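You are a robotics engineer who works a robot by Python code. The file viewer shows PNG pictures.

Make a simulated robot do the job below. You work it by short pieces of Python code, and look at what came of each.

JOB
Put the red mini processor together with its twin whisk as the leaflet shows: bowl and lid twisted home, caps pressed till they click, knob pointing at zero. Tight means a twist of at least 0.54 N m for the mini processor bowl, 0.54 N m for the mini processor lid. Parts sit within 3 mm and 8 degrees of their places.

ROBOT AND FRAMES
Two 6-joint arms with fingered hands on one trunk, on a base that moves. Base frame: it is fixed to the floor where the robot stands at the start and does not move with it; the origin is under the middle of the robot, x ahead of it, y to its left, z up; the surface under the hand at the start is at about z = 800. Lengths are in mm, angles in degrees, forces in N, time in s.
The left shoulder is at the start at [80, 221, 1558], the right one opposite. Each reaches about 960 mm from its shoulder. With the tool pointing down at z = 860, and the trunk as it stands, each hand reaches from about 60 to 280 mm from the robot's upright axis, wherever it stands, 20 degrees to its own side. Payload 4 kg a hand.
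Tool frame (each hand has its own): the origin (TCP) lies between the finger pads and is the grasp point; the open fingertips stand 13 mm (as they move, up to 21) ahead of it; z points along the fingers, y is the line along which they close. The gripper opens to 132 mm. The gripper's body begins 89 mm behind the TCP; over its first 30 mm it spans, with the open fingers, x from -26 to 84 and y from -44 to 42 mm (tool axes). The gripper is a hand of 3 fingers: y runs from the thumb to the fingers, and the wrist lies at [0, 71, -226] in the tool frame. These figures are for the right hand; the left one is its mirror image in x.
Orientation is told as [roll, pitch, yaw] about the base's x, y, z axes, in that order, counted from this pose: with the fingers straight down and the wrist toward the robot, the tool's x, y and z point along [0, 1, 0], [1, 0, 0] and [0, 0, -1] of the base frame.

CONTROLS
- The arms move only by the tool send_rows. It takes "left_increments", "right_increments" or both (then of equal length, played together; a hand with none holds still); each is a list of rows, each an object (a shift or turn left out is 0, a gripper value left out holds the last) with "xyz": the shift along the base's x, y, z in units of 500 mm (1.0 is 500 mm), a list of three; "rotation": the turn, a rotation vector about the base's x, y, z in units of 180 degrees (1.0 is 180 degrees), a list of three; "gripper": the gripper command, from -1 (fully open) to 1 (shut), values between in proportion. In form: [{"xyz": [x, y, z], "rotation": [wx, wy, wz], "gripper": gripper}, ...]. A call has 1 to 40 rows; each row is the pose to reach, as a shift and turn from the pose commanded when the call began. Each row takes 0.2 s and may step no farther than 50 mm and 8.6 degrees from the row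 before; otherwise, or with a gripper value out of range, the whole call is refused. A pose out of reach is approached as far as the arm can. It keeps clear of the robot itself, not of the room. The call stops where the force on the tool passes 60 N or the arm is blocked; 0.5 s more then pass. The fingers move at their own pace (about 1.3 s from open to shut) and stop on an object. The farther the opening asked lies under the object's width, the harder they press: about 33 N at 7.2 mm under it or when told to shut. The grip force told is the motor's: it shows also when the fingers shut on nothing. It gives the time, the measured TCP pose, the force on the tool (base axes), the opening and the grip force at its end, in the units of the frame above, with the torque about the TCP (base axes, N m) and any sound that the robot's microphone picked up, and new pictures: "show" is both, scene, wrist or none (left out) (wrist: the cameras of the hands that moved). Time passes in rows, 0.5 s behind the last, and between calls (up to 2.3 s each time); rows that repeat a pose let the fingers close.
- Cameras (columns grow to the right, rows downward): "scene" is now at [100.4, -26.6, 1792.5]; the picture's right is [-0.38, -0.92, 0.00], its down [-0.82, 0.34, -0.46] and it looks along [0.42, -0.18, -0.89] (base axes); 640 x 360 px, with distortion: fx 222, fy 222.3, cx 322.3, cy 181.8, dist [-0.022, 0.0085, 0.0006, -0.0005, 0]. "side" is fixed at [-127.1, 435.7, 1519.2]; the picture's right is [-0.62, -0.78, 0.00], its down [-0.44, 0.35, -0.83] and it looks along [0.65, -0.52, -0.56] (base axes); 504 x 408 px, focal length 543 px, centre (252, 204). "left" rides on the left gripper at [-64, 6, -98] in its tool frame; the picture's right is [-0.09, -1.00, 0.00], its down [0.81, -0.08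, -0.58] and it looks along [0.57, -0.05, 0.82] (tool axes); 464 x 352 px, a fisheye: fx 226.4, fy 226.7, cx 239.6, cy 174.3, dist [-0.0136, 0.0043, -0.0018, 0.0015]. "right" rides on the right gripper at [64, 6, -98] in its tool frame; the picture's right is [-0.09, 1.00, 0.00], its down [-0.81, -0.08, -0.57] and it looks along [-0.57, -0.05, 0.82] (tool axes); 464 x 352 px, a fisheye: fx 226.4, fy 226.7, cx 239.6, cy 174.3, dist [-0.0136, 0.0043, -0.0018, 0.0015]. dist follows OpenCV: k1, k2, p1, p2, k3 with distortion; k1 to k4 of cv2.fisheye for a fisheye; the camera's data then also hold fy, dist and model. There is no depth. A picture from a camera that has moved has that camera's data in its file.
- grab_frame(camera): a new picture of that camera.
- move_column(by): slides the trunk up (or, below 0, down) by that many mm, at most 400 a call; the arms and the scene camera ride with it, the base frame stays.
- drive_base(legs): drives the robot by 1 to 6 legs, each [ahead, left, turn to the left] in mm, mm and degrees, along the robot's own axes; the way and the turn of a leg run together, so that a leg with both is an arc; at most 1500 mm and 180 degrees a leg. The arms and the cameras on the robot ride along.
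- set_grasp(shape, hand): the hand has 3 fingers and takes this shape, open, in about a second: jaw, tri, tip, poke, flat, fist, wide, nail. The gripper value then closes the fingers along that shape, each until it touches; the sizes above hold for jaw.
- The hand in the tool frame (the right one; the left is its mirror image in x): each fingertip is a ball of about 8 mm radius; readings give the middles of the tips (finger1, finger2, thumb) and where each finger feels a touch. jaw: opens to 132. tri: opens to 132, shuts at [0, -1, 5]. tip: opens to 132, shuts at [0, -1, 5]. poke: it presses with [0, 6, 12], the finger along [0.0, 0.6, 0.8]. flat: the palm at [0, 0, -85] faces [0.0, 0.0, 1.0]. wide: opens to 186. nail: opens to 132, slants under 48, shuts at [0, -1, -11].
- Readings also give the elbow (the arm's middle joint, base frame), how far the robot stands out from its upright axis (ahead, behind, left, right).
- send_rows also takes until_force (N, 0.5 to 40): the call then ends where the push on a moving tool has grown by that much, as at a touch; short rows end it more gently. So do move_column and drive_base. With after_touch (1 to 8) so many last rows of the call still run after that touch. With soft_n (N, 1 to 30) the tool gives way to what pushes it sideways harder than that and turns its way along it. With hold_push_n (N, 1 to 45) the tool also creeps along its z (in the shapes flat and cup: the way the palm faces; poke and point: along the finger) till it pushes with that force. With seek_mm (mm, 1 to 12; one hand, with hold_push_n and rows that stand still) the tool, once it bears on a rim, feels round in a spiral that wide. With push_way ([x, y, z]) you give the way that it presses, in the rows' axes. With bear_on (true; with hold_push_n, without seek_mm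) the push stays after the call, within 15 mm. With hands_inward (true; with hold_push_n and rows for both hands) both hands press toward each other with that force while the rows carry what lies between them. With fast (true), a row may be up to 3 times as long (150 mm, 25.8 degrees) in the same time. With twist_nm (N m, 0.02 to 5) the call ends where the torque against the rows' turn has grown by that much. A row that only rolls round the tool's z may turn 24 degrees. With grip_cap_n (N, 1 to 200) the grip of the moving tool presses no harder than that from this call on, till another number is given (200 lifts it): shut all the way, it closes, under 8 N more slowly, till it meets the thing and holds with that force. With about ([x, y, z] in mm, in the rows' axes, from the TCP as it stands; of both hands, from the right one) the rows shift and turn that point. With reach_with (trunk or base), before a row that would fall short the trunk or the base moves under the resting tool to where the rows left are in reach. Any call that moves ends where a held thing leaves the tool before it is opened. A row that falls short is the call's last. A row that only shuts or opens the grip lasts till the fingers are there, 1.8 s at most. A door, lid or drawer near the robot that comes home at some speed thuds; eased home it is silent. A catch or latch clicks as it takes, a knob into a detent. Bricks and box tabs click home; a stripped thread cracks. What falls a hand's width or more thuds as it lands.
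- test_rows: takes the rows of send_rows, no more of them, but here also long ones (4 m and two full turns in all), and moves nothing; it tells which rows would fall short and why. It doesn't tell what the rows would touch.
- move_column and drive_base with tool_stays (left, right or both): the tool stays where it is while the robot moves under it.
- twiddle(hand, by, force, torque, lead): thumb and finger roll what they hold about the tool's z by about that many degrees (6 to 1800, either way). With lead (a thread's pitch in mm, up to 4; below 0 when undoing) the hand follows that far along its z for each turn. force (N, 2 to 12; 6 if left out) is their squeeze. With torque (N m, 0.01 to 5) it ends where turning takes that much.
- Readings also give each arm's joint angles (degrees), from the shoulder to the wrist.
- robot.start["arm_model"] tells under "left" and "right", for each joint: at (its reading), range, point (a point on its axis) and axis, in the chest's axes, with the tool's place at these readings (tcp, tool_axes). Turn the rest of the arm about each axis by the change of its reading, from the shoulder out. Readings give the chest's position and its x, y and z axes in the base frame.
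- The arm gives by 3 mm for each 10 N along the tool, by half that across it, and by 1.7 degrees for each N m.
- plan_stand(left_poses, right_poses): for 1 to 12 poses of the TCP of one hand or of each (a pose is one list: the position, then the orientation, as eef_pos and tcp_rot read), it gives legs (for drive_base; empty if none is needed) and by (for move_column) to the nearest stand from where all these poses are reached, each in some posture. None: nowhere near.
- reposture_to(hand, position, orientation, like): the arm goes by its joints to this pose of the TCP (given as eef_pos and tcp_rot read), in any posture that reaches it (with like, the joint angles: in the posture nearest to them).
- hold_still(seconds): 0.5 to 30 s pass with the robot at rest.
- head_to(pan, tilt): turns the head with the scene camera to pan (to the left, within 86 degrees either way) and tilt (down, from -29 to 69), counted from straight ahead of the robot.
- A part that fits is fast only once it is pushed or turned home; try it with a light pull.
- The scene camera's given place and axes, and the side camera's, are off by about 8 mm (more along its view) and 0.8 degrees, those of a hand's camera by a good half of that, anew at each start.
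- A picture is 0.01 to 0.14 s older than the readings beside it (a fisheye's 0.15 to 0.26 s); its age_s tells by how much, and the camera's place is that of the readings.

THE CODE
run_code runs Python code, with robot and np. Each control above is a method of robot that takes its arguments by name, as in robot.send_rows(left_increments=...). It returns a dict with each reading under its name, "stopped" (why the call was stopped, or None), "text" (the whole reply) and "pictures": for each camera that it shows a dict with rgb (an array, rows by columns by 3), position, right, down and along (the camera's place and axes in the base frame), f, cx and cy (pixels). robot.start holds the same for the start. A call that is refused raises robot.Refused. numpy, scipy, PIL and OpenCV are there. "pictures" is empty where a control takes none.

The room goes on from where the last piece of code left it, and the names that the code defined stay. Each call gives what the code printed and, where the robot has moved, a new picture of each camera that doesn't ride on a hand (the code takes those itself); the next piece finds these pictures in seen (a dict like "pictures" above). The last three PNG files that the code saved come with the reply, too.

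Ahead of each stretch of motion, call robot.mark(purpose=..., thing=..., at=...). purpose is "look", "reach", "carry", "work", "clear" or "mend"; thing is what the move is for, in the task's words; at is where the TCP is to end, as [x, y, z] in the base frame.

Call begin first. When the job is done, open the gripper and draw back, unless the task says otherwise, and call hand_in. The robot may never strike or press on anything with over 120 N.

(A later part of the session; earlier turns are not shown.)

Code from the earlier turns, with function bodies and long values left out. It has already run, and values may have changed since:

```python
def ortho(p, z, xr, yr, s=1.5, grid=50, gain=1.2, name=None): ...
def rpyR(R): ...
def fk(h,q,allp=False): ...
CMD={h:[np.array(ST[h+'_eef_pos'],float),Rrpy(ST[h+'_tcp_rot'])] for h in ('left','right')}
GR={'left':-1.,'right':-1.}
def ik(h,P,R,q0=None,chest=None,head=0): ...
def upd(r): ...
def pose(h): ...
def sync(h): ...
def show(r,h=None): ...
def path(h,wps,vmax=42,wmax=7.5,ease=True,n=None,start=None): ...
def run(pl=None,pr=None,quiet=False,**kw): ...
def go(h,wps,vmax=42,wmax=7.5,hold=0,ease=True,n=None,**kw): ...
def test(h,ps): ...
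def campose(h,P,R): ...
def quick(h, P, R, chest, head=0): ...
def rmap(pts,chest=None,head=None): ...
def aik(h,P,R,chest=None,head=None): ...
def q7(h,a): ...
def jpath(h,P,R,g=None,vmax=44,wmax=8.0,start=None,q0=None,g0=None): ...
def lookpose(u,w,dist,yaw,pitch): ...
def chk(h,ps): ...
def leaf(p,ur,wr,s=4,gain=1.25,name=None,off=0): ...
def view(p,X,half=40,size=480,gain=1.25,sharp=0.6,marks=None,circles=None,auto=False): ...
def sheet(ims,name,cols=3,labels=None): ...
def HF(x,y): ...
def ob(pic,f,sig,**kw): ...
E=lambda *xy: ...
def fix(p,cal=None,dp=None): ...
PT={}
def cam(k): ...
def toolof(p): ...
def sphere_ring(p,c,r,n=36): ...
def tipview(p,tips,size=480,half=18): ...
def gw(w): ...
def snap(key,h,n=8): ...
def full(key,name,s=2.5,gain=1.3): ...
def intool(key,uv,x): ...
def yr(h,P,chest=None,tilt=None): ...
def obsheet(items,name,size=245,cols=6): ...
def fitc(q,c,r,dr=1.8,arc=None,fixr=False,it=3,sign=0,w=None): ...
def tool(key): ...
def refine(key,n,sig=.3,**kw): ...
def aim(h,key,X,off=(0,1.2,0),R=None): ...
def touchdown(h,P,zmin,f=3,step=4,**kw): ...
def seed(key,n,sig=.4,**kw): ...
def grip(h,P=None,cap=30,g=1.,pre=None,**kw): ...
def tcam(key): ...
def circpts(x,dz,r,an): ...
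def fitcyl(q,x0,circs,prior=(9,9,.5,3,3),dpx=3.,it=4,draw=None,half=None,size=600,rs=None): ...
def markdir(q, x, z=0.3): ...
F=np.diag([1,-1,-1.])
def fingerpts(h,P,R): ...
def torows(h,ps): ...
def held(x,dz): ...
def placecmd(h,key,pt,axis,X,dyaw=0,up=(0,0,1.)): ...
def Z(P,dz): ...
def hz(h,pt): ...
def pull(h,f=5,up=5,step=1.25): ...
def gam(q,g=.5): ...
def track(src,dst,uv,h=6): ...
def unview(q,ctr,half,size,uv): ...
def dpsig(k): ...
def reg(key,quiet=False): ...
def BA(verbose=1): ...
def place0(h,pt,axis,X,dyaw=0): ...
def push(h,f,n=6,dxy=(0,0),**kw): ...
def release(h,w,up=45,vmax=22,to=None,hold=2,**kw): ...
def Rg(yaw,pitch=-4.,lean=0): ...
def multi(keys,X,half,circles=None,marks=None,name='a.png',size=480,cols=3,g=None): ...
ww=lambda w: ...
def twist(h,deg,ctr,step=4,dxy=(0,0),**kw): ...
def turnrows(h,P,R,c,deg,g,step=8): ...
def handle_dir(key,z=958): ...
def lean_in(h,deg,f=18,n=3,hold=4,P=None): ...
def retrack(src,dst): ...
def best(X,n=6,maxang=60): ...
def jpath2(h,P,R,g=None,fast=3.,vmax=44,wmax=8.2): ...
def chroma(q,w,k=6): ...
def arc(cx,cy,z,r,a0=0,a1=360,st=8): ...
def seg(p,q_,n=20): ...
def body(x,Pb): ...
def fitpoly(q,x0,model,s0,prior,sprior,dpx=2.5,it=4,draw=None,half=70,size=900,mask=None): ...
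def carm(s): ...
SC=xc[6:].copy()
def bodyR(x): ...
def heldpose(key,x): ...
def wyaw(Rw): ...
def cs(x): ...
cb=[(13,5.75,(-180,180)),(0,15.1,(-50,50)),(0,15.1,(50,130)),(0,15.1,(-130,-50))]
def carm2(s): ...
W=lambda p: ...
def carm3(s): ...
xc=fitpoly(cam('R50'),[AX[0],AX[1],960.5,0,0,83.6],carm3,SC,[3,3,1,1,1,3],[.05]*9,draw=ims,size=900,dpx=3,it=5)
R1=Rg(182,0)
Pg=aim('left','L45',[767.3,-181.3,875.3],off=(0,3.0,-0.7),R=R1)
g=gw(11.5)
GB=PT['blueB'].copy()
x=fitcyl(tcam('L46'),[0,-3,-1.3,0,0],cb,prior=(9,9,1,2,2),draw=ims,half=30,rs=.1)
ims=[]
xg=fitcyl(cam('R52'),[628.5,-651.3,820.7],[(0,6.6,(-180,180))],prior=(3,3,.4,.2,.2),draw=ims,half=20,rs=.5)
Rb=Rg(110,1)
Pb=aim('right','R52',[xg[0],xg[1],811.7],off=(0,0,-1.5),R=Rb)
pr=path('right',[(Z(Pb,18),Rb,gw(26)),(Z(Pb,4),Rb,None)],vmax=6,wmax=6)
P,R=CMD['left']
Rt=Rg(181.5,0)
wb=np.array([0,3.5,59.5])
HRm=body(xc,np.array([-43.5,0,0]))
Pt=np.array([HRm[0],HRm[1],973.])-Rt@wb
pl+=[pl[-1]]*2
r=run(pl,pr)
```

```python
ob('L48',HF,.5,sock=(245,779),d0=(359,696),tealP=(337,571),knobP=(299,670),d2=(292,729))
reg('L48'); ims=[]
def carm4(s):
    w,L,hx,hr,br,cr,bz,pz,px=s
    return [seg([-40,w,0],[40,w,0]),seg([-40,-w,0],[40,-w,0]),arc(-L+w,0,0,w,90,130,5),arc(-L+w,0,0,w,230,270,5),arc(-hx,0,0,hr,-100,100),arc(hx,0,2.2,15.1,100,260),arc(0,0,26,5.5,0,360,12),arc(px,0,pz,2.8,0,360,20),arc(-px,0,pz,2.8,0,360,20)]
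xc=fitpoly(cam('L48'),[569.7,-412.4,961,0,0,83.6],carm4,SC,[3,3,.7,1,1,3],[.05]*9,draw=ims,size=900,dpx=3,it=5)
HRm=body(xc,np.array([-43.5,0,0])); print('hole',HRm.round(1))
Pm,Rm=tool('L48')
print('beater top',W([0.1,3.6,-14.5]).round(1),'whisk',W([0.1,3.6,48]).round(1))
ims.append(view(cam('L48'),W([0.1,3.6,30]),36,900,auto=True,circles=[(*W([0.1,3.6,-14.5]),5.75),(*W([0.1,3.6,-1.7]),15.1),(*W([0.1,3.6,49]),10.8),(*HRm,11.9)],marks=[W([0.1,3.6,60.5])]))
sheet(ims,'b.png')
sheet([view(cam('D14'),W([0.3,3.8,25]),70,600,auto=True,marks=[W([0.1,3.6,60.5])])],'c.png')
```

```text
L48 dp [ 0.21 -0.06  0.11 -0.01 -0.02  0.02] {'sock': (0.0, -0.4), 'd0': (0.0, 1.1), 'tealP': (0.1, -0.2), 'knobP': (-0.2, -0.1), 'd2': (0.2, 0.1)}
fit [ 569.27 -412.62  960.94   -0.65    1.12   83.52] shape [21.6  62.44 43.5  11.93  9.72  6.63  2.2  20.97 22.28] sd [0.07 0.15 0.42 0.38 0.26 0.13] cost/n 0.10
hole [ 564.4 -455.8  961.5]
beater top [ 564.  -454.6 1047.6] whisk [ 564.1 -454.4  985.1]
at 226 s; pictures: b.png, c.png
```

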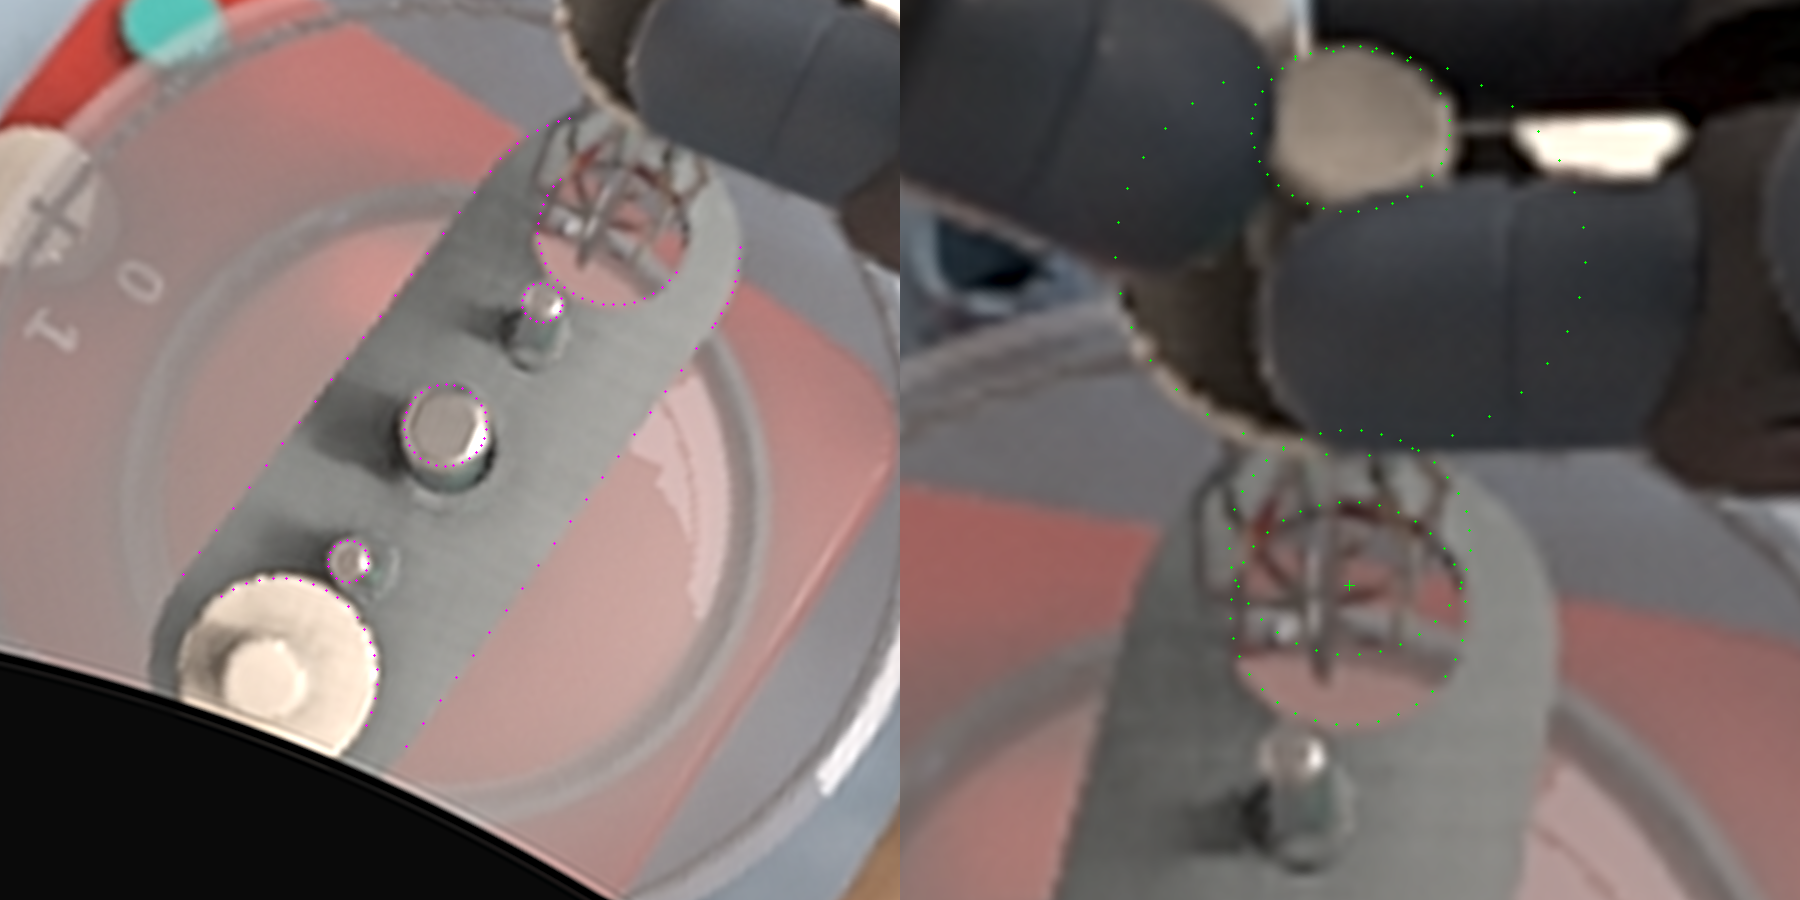

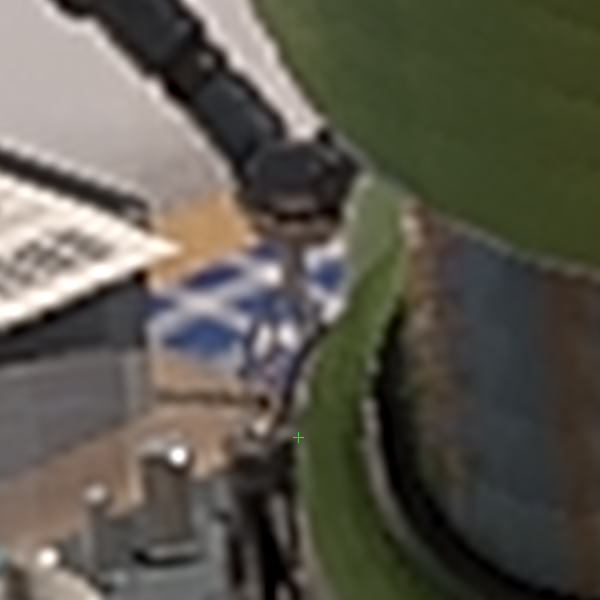

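```python
wb=np.array([-0.8,0.6,60.5]); ax=np.array([0.9,3.1,-75.]); ax/=np.linalg.norm(ax)
Pt,Rt=placecmd('left','L48',wb,ax,[564.4,-455.7,968]); print(Pt,rpyR(Rt),CMD['left'][0])
zs=[1028,1023,1018,1013,1008,1003,998,993,988,983,979,975,972,969,966.5,964.5,963]
ps=[[np.array([Pt[0],Pt[1],z]),Rt,1.] for z in zs]
r=run(ps,None,until_force=2.5); print(r['left_fingertips'])
snap('L49','left'); full('L49','a.png')
```

```text
[ 568.22647358 -456.92238728 1027.80167635] [   0.81464311   -2.41822548 -178.51719425] [ 568.34292402 -455.57498285 1032.5       ]
t=230.2 stop=stopped in row 17 (left hand): the force on the tool changed by as much as was asked; the commanded pose now lies on the row's line, as far along as the tool got
 left pos [569.0, -456.5, 966.5] rot [1.0, -2.6, -178.6] F [-0.2, 1.3, 1.2] T [-0.01, 0.01, -0.02] w 1.9 g 7.0 q [-48.1, 32.0, 0.0, 82.0, -28.9, -89.1, -132.0]
  left_touch: [[-5.7, 5.3, -12.4], [5.4, 6.1, -10.7], [-0.3, -1.6, -11.9]]
  left joints allow a turn about the tool's z of: [40.0, -50.0]
  stopped in row 17 (left hand): the force on the tool changed by as much as was asked; the commanded pose now lies on the row's line, as far along as the tool got
[[-11.9, 8.4, -11.7], [12.4, 7.1, -11.5], [0.1, -9.5, -12.7]]
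L49 tcp [ 569.1 -456.3  966. ] read-cam [-0.3 -0.3  1. ] tcp-cmd [ 0.1  0.2 -0.5]
at 230 s; pictures: scene, side, a.png
```

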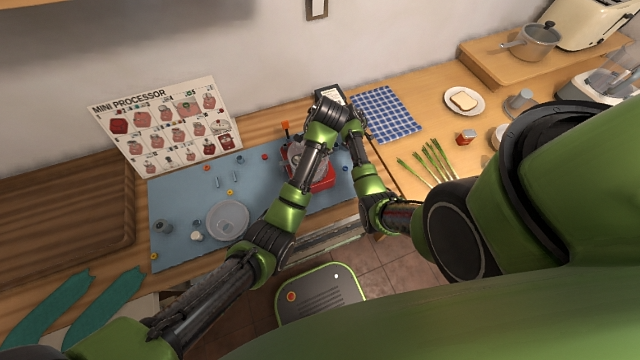

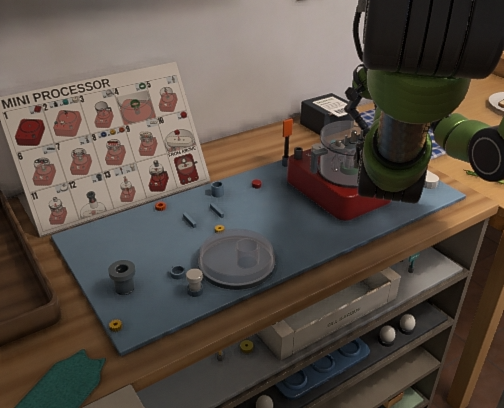

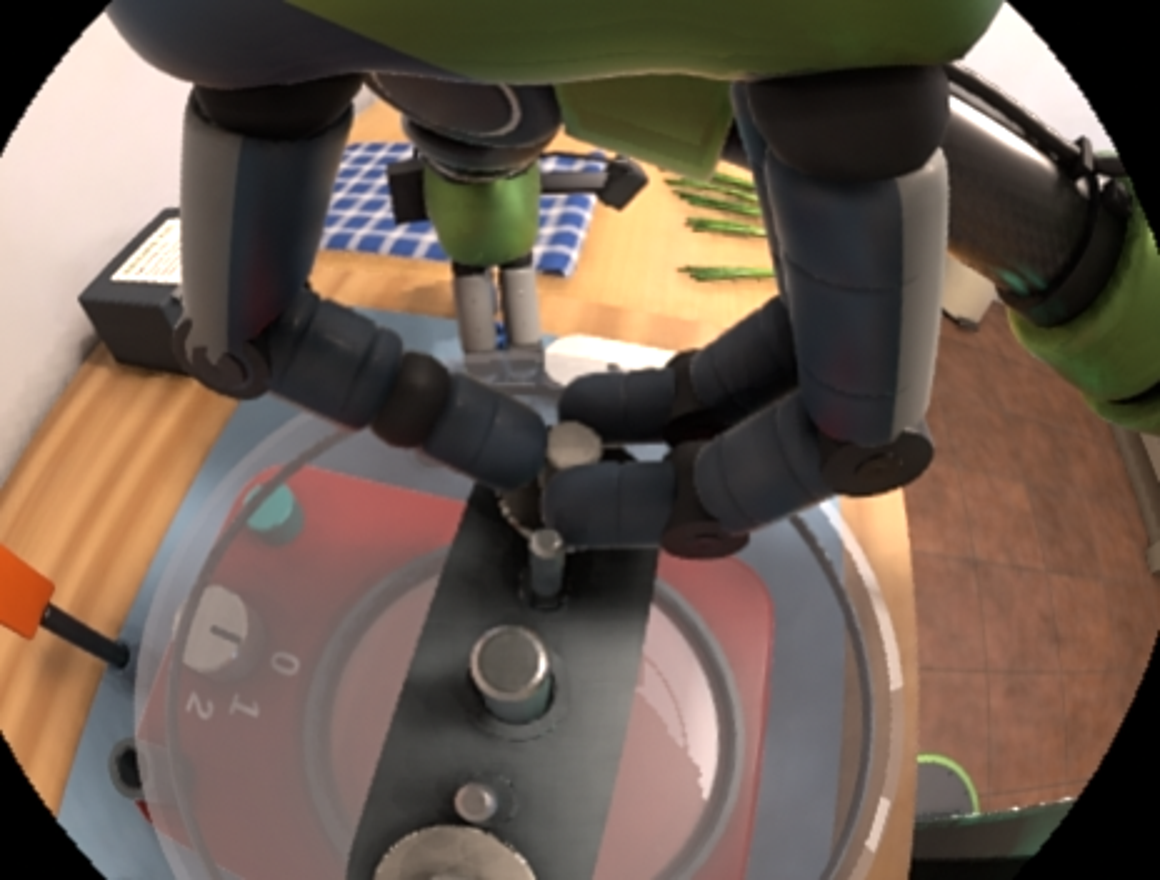

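```python
P,R=CMD['left']; g=gw(12)
ps=[[Z(P,.3),R,g],[Z(P,1),R,g],[Z(P,3),R,g],[Z(P,10),R,g],[Z(P,22),R,gw(20)]]; GR['left']=gw(20)
Y2=PT['y2'].copy(); Ry=Rg(232,1); Py=np.array([Y2[0],Y2[1],838.])
ps+=path('left',[(P+[2,15,48],R,gw(28)),(np.array([610,-250,1005.]),Rg(200,0),None),(Z(Py,70)+[0,-15,0],Rg(228,1),None),(Py,Ry,gw(27))],vmax=36,start=(ps[-1][0],R)); ps+=[ps[-1]]*2
assert chk('left',ps)
robot.mark(purpose='reach',thing='yellow gear (after letting go of beater 1)',at=Z(Py,-26).tolist())
r=run(ps,None); print(r['right_eef_pos'],CMD['right'][0])
snap('L50','left'); full('L50','a.png'); snap('R54','right'); ims=[]
Pm,Rm=tool('R54'); x0=F@Rm.T@(xg[:3]-Pm); print(x0)
x=fitcyl(tcam('R54'),[*x0,-1,0],[(0,6.5,(-180,180))],prior=(3,3,.7,.5,.5),draw=ims,half=25,rs=.1)
snap('D15','side'); ims.append(view(cam('D15'),[570,-412,950],85,600,auto=True)); sheet(ims,'c.png')
```

```text
left reach margin 129 bend max 100 roll 113..139
t=235.3 stop=None
 left pos [642.8, -96.8, 836.2] rot [0.0, 1.1, -128.1] F [0.8, -0.2, 0.6] T [-0.02, 0.03, 0.0] w 27.3 g 0.0 q [-14.3, 11.5, 0.0, 90.2, -38.4, -86.1, -112.4]
  left_mean force: [-0.22, -0.52, 0.0]
  right_mean force: [0.14, 0.44, -0.2]
  left joints allow a turn about the tool's z of: [50.0, -50.0]
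[628.3, -650.1, 811.5] [ 628.44426875 -650.02358954  815.2084298 ]
L50 tcp [643.3 -96.9 836.2] read-cam [-1.   0.3 -0.1] tcp-cmd [-0.6  1.3 -1.8]
R54 tcp [ 628.8 -649.9  812.7] read-cam [-1.  -0.3 -2.5] tcp-cmd [ 0.4  0.1 -2.5]
[1.35990991 1.89144626 7.89721082]
fit [ 1.22  1.27  8.07 -0.98  0.17] dr [0.05] sd [0.47 0.08 0.64 0.48 0.48] cost/n 0.09
at 235 s; pictures: scene, side, a.png, c.png
```

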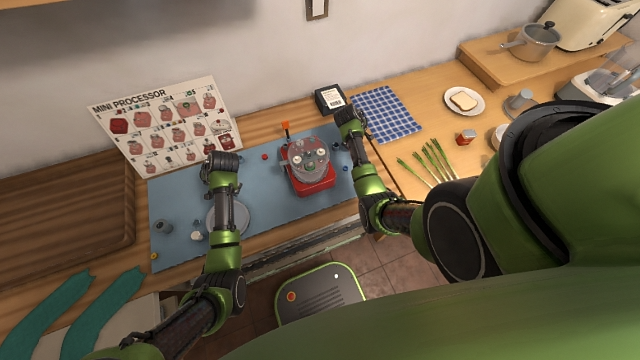

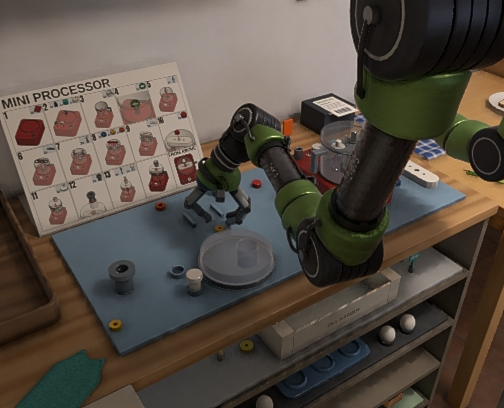

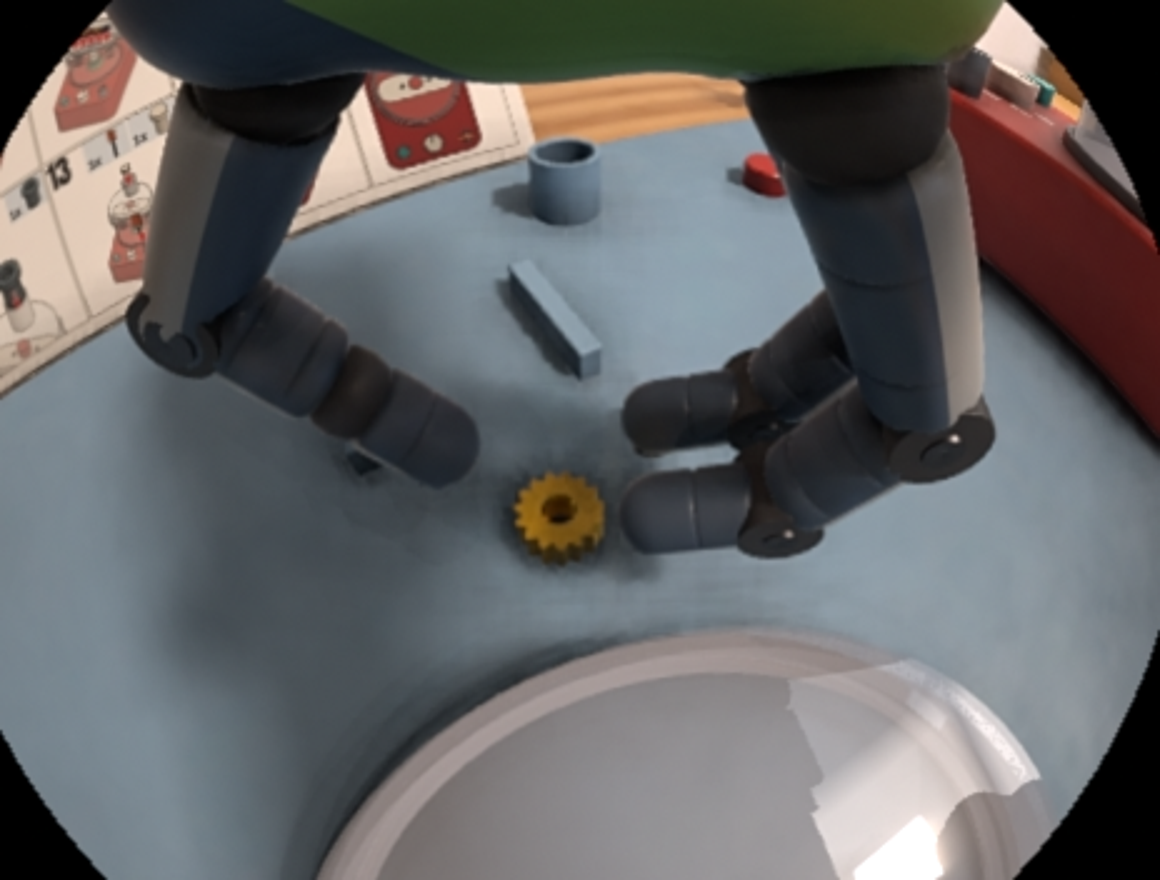

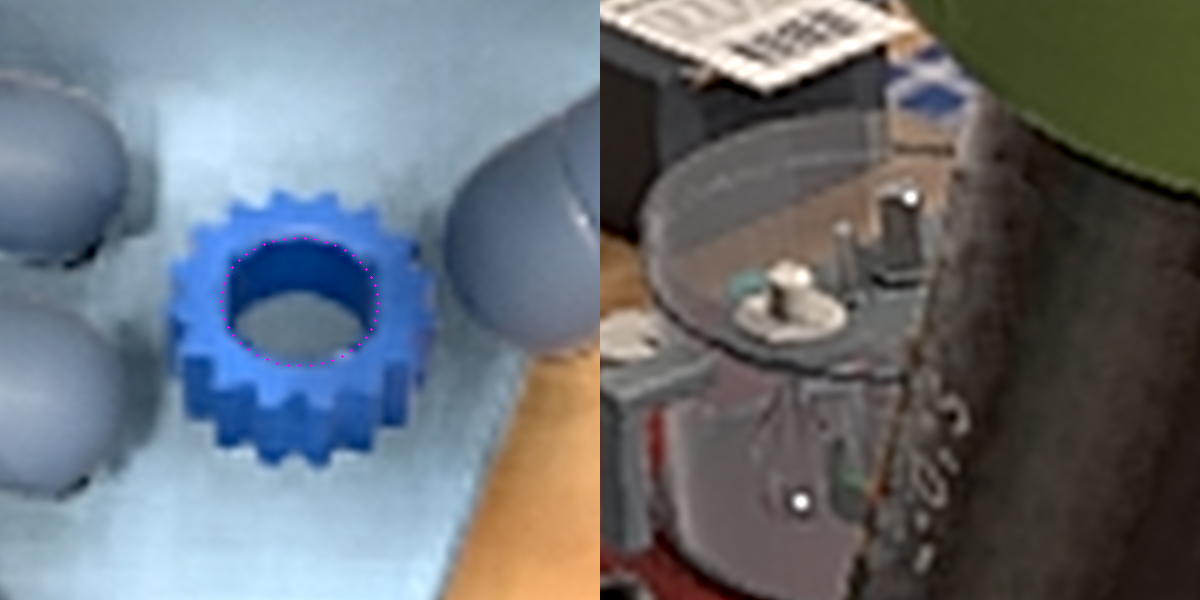

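```python
sync('right'); P,R=CMD['right']; P=P+R@np.array([1.1,-1.0,0])
robot.mark(purpose='reach',thing='blue gear',at=Z(P,-2).tolist())
GR['right']=gw(22)
r=touchdown('right',P,P[2]-6,f=1.5,step=0.9); print(r['right_fingertips'])
P,R=CMD['right']
r=run(None,[[P,R,1.]]*4,grip_cap_n=6,hold_push_n=2,push_way=[0,0,-1]); print(r['right_fingertips'])
snap('R55','right'); ims=[]
x=fitcyl(tcam('R55'),[0,-1.5,10,-1,0],[(0,6.5,(-180,180))],prior=(3,3,.7,2,2),draw=ims,half=25,rs=.05,dpx=4); sheet(ims,'c.png')
```

```text
t=237.0 stop=stopped in row 6 (right hand): the force on the tool changed by as much as was asked; the commanded pose now lies on the row's line, as far along as the tool got
 right pos [628.1, -651.9, 810.9] rot [0.4, 1.6, 110.2] F [-0.7, 0.2, -0.1] T [-0.02, 0.02, 0.04] w 22.7 g 0.2 q [10.9, 16.3, 0.0, 79.2, -34.9, -72.1, -121.4]
  right_touch: [None, None, [-5.1, -19.3, -1.8]]
  right joints allow a turn about the tool's z of: [90.0, -40.0]
  stopped in row 6 (right hand): the force on the tool changed by as much as was asked; the commanded pose now lies on the row's line, as far along as the tool got
[[11.6, 19.2, -11.5], [-12.6, 18.7, -11.6], [0.3, -20.5, -12.3]]
t=239.2 stop=None
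 right pos [628.0, -651.9, 810.6] rot [0.5, 1.5, 110.2] F [0.5, -0.3, 2.4] T [0.03, 0.03, 0.0] w 13.8 g 6.1 q [11.0, 16.3, 0.0, 79.1, -34.9, -72.0, -121.4]
  left_mean force: [0.15, 0.12, 0.18]
  right_mean force: [-0.2, -0.01, 1.57]
  right_touch: [[7.5, 9.9, -7.6], [-7.0, 10.3, -6.6], [0.7, -8.3, -12.4]]
  right joints allow a turn about the tool's z of: [90.0, -40.0]
[[12.3, 14.4, -11.0], [-12.2, 14.7, -10.7], [0.0, -15.4, -13.4]]
R55 tcp [ 628.6 -652.5  810.3] read-cam [-1.2  1.1  0.6] tcp-cmd [ 0.6 -0.6 -0.3]
fit [-0.95 -2.36 10.51  1.14  2.58] dr [0.03] sd [0.47 0.08 0.62 1.33 1.16] cost/n 0.09
at 239 s; pictures: scene, side, c.png
```

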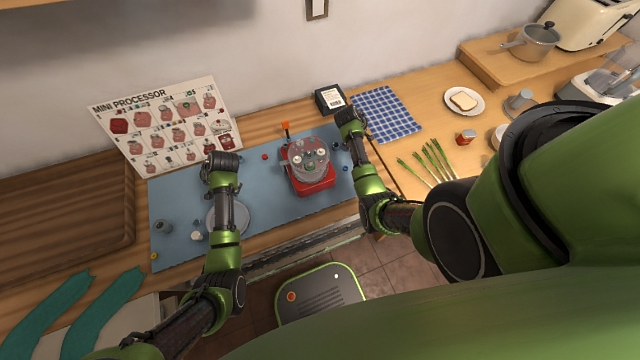

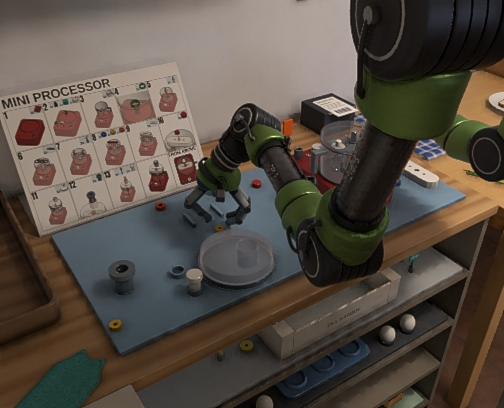

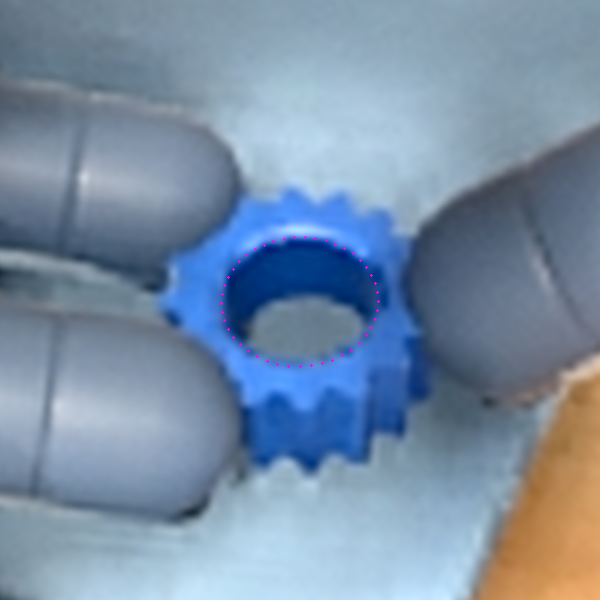

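```python
P,R=CMD['right']; Rt=Rg(164,0); gpt=np.array([-0.5,2.2,-1.3])
Pt=np.array([564.4,-455.8,997.])-Rt@gpt+[0,0,1]
ps=[[Z(P,d),R,1.] for d in [3,9,18,30]]
ps+=path('right',[(Z(P,110)+[-8,25,0],Rg(125,1),None),(np.array([590,-550,1015.]),Rg(148,0),None),(Pt+[3,-12,14],Rt,None),(Pt,Rt,None)],vmax=27,start=(ps[-1][0],R)); ps+=[ps[-1]]*2
assert chk('right',ps)
robot.mark(purpose='carry',thing='blue gear',at=[Pt[0],Pt[1],968])
r=run(None,ps); print(r['right_fingertips'])
snap('R56','right'); full('R56','a.png'); view(tcam('R56'),[0,-2,5],25,800,auto=True).save('c.png')
```

```text
right reach margin 117 bend max 95 roll -168..-122
t=243.8 stop=None
 right pos [566.8, -455.4, 996.0] rot [-0.1, 0.1, 163.6] F [0.3, -0.6, -0.3] T [0.03, 0.02, 0.01] w 11.6 g 6.1 q [-6.7, 7.2, 0.0, 124.7, -11.9, -93.0, -166.0]
  left_mean force: [0.09, -0.34, 0.07]
  right_mean force: [0.11, 0.0, 0.01]
  right_touch: [[7.3, 9.5, -6.8], [-6.6, 9.7, -6.7], [1.1, -7.4, -10.9]]
  right joints allow a turn about the tool's z of: [50.0, 0.0]
[[12.3, 14.4, -11.0], [-11.5, 14.0, -11.7], [0.5, -14.5, -11.0]]
R56 tcp [ 566.6 -455.1  995.6] read-cam [ 0.4 -0.6  0.9] tcp-cmd [ 0.2  1.8 -1.1]
at 244 s; pictures: scene, side, a.png, c.png
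```

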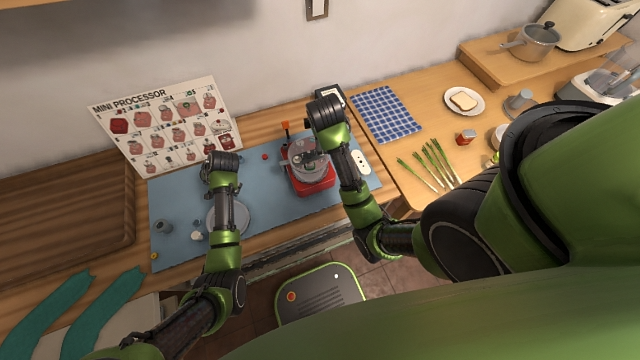

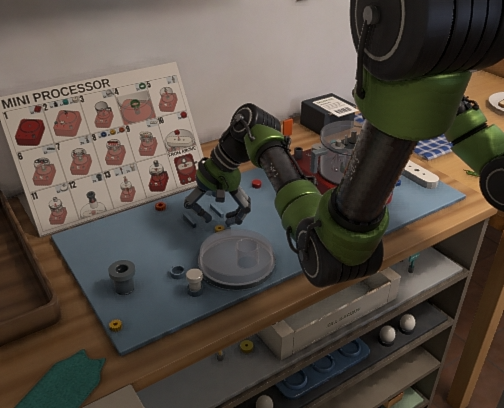

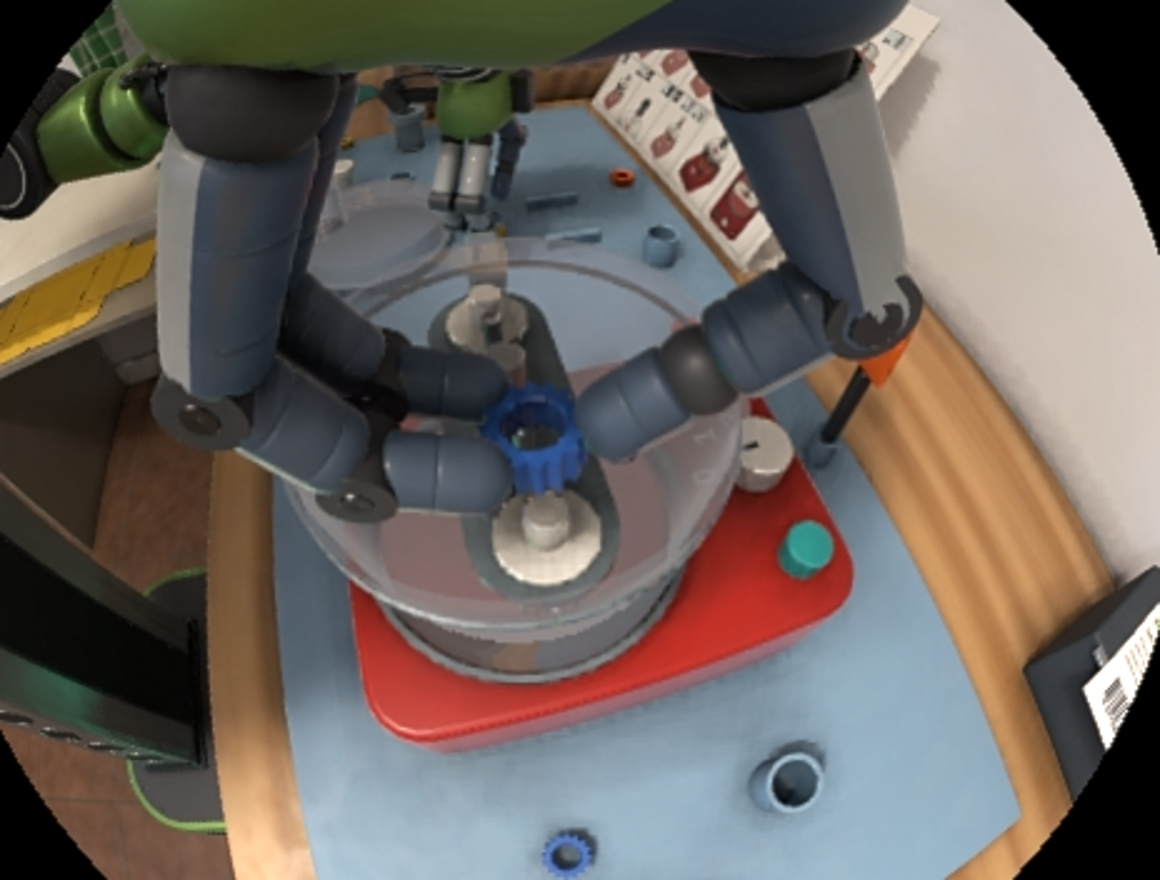

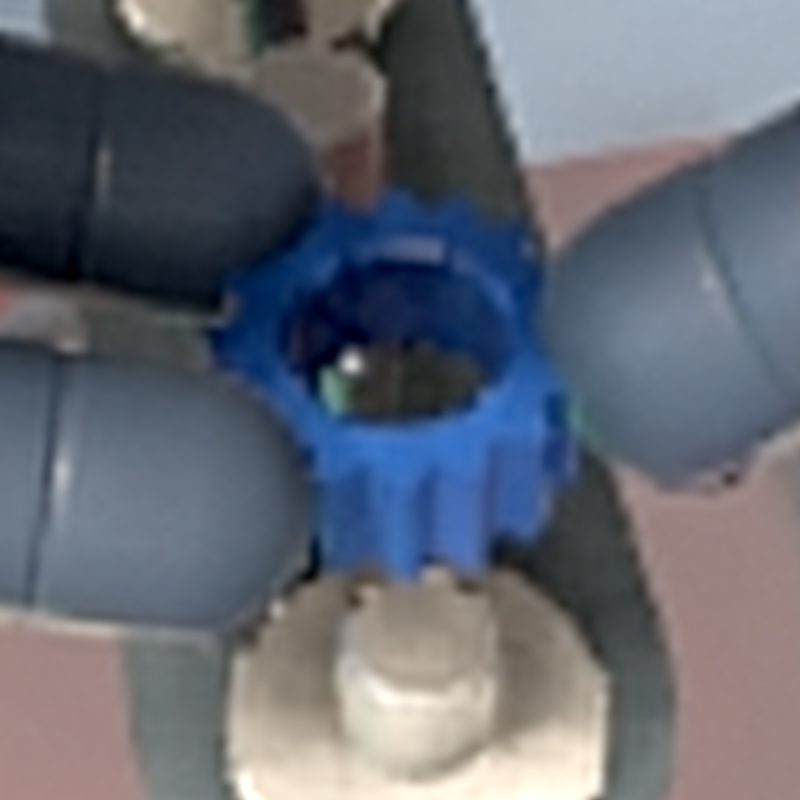

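```python
ob('R56',HF,.5,blueA=(567,857),matBR=(1019,819),tealP=(808,547),org=(622,176),pusher=(406,107),d0=(701,476))
reg('R56'); ims=[]
for hh in (8.5,9,9.5):
    fitcyl(tcam('R54'),[1.2,1.3,8.1,-1.5,0.4],[(0,6.55,(-180,180)),(-hh,6.55,(-50,50))],prior=(3,3,.5,4,4),rs=.05)
gc=[(0,6.55,(-180,180)),(-9,6.55,(-45,45))]
xh=fitcyl(tcam('R56'),[-0.9,-2.4,10.8,0,-4],gc,prior=(3,3,.5,8,8),draw=ims,half=20,rs=.05,dpx=3)
gpt,gax=held(xh,-9); Pm,Rm=tool('R56'); print('gear bottom',W(gpt).round(1),(Rm@gax).round(3))
xs=fitcyl(cam('R56'),[564.4,-455.8,962.6],[(12.8,5.75,(60,300)),(0,15.1,(50,130)),(0,15.1,(-130,-50)),(-1,15.1,(130,230))],prior=(3,3,.5,1.5,1.5),draw=ims,half=25,rs=.1)
sheet(ims,'c.png')
```

```text
R56 dp [ 0.75  0.38  0.21 -0.05 -0.04  0.14] {'blueA': (1.1, -0.1), 'matBR': (0.2, 0.8), 'tealP': (-0.4, 0.9), 'org': (0.1, 0.1), 'pusher': (0.2, -1.7), 'd0': (-1.0, -0.5)}
fit [ 1.2   1.29  8.   -1.23  1.44] dr [-0.01 -0.  ] sd [0.33 0.08 0.46 0.84 0.59] cost/n 0.07
fit [ 1.09  1.29  7.87 -1.05  2.74] dr [-0.03  0.01] sd [0.33 0.08 0.46 0.82 0.58] cost/n 0.07
fit [ 1.02  1.31  7.77 -1.09  4.03] dr [-0.05  0.02] sd [0.34 0.08 0.46 0.8  0.58] cost/n 0.09
fit [-0.47 -2.14 10.61  1.36  0.14] dr [-0.03  0.02] sd [0.35 0.08 0.46 0.98 0.62] cost/n 0.09
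gear bottom [ 565.6 -453.8  997.3] [-0.027  0.004  1.   ]
fit [ 565.94 -456.93  962.32   -2.19    1.45] dr [-0.1  -0.05 -0.03  0.01] sd [0.13 0.22 0.44 0.76 0.62] cost/n 0.14
at 244 s; pictures: c.png
```

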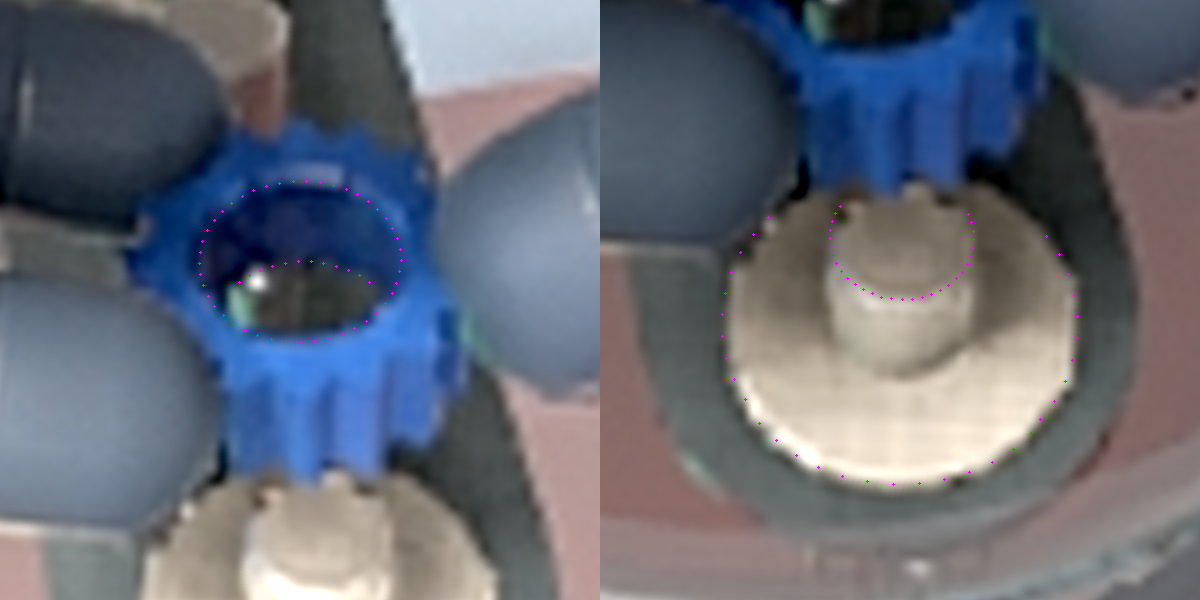

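```python
gc=[(0,6.55,(-180,180)),(-8.3,6.55,(-45,45))]
xh=fitcyl(tcam('R56'),[-0.5,-2.2,10.6,1,-2],gc,prior=(3,3,.5,8,8),rs=.05,dpx=3)
gpt,gax=held(xh,-8.8); ST_=body(np.r_[xs,0],np.array([0,0,12.8])); print(ST_)
Pt,Rt=placecmd('right','R56',gpt,gax,ST_); print(Pt,rpyR(Rt),CMD['right'][0])
ps=[[Z(Pt,d),Rt,1.] for d in [17,12,8,5,2.5,0.5,-1.5,-3.5,-5.5,-7.5,-9.5,-11.5]]
r=run(None,ps,until_force=2); print(hz('right',gpt))
snap('R57','right'); view(tcam('R57'),[0,-2,5],35,900,auto=True).save('c.png')
```

```text
fit [-0.41 -2.14 10.65  1.63 -1.63] dr [0.01 0.  ] sd [0.35 0.08 0.46 0.97 0.6 ] cost/n 0.07
[ 566.2659141  -456.43953904  975.10936797]
[ 567.0839122  -459.16399853  974.1700666 ] [ -1.57443571  -1.83030249 164.02515124] [ 566.37695705 -456.88703303  996.7       ]
t=246.7 stop=stopped in row 12 (right hand): the force on the tool changed by as much as was asked; the commanded pose now lies on the row's line, as far along as the tool got
 right pos [567.1, -458.5, 966.1] rot [-1.6, -1.9, 163.9] F [0.6, -0.5, 0.1] T [0.04, 0.02, -0.01] w 12.0 g 5.8 q [-4.9, 5.6, 0.0, 121.3, -9.2, -89.5, -165.5]
  right_touch: [[6.7, 10.1, -6.3], [-6.3, 9.7, -6.5], [0.9, -9.1, -10.9]]
  right joints allow a turn about the tool's z of: [60.0, 0.0]
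  stopped in row 12 (right hand): the force on the tool changed by as much as was asked; the commanded pose now lies on the row's line, as far along as the tool got
[ 565.4 -457.9  968. ]
R57 tcp [ 567.1 -458.9  965.9] read-cam [-0.1  0.9  0.4] tcp-cmd [ 0.  -0.4 -0.2]
at 247 s; pictures: scene, side, c.png
```

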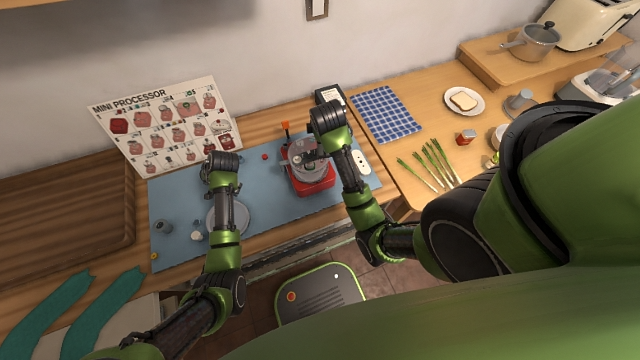

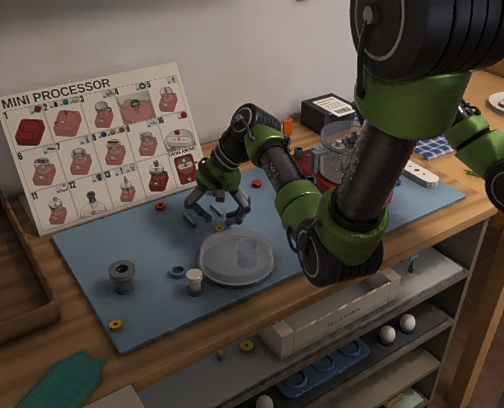

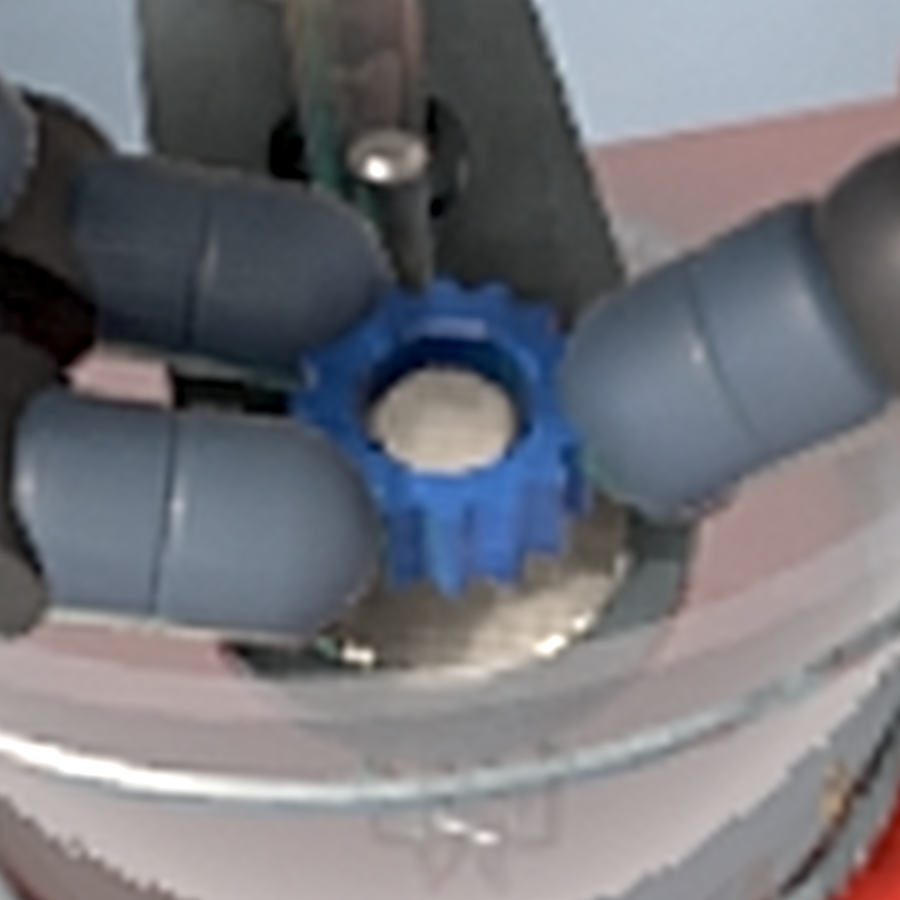

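```python
P,R=CMD['right']; g=gw(21)
ps=[[Z(P,.3),R,g],[Z(P,1),R,g],[Z(P,3),R,g],[Z(P,10),R,g],[Z(P,22),R,g]]; GR['right']=g
GA=PT['blueA'].copy(); Ra=Rg(151,1.2); Pa=np.array([GA[0],GA[1],826.])
ps+=path('right',[(P+[-2,-15,40],R,None),(np.array([542,-555,1000.]),Rg(154,1),gw(27)),(np.array([536,-558,930.]),Ra,None),(Pa,Ra,None)],vmax=30,start=(ps[-1][0],R)); ps+=[ps[-1]]*2
assert chk('right',ps)
robot.mark(purpose='reach',thing='second blue gear',at=Z(Pa,-15).tolist())
r=run(None,ps)
snap('R58','right'); full('R58','a.png'); ims=[]
Pm,Rm=tool('R58'); x0=F@Rm.T@(np.r_[GA[:2],820.7]-Pm); print(x0)
x=fitcyl(tcam('R58'),[*x0,-1.2,0],gc,prior=(3,3,.7,.5,.5),draw=ims,half=25,rs=.05,dpx=3.5)
snap('S15','scene'); snap('L51','left'); ims.append(view(cam('S15'),[570,-412,950],85,600,auto=True)); sheet(ims,'c.png')
```

```text
right reach margin 236 bend max 95 roll -169..-160
t=251.2 stop=None
 right pos [534.5, -556.9, 824.1] rot [-0.2, 1.3, 151.1] F [0.1, -0.5, 0.5] T [0.01, -0.02, -0.02] w 26.8 g 0.0 q [7.3, -5.9, 0.0, 108.4, -12.6, -63.0, -160.8]
  left_mean force: [0.22, 0.0, -0.16]
  right_mean force: [0.51, 0.13, 0.02]
  right joints allow a turn about the tool's z of: [90.0, 0.0]
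R58 tcp [ 535.1 -556.9  825.1] read-cam [-1.3  0.1 -1.9] tcp-cmd [-0.2 -2.6 -0.9]
[-2.3194544  -1.15060223 -4.33630366]
fit [-1.55 -0.51 -4.49 -1.41  0.02] dr [-0.01  0.  ] sd [0.4  0.07 0.6  0.45 0.39] cost/n 0.04
L51 tcp [643.2 -96.9 836.4] read-cam [-0.9  0.4 -0.1] tcp-cmd [-0.6  1.3 -1.6]
at 251 s; pictures: scene, side, a.png, c.png
```

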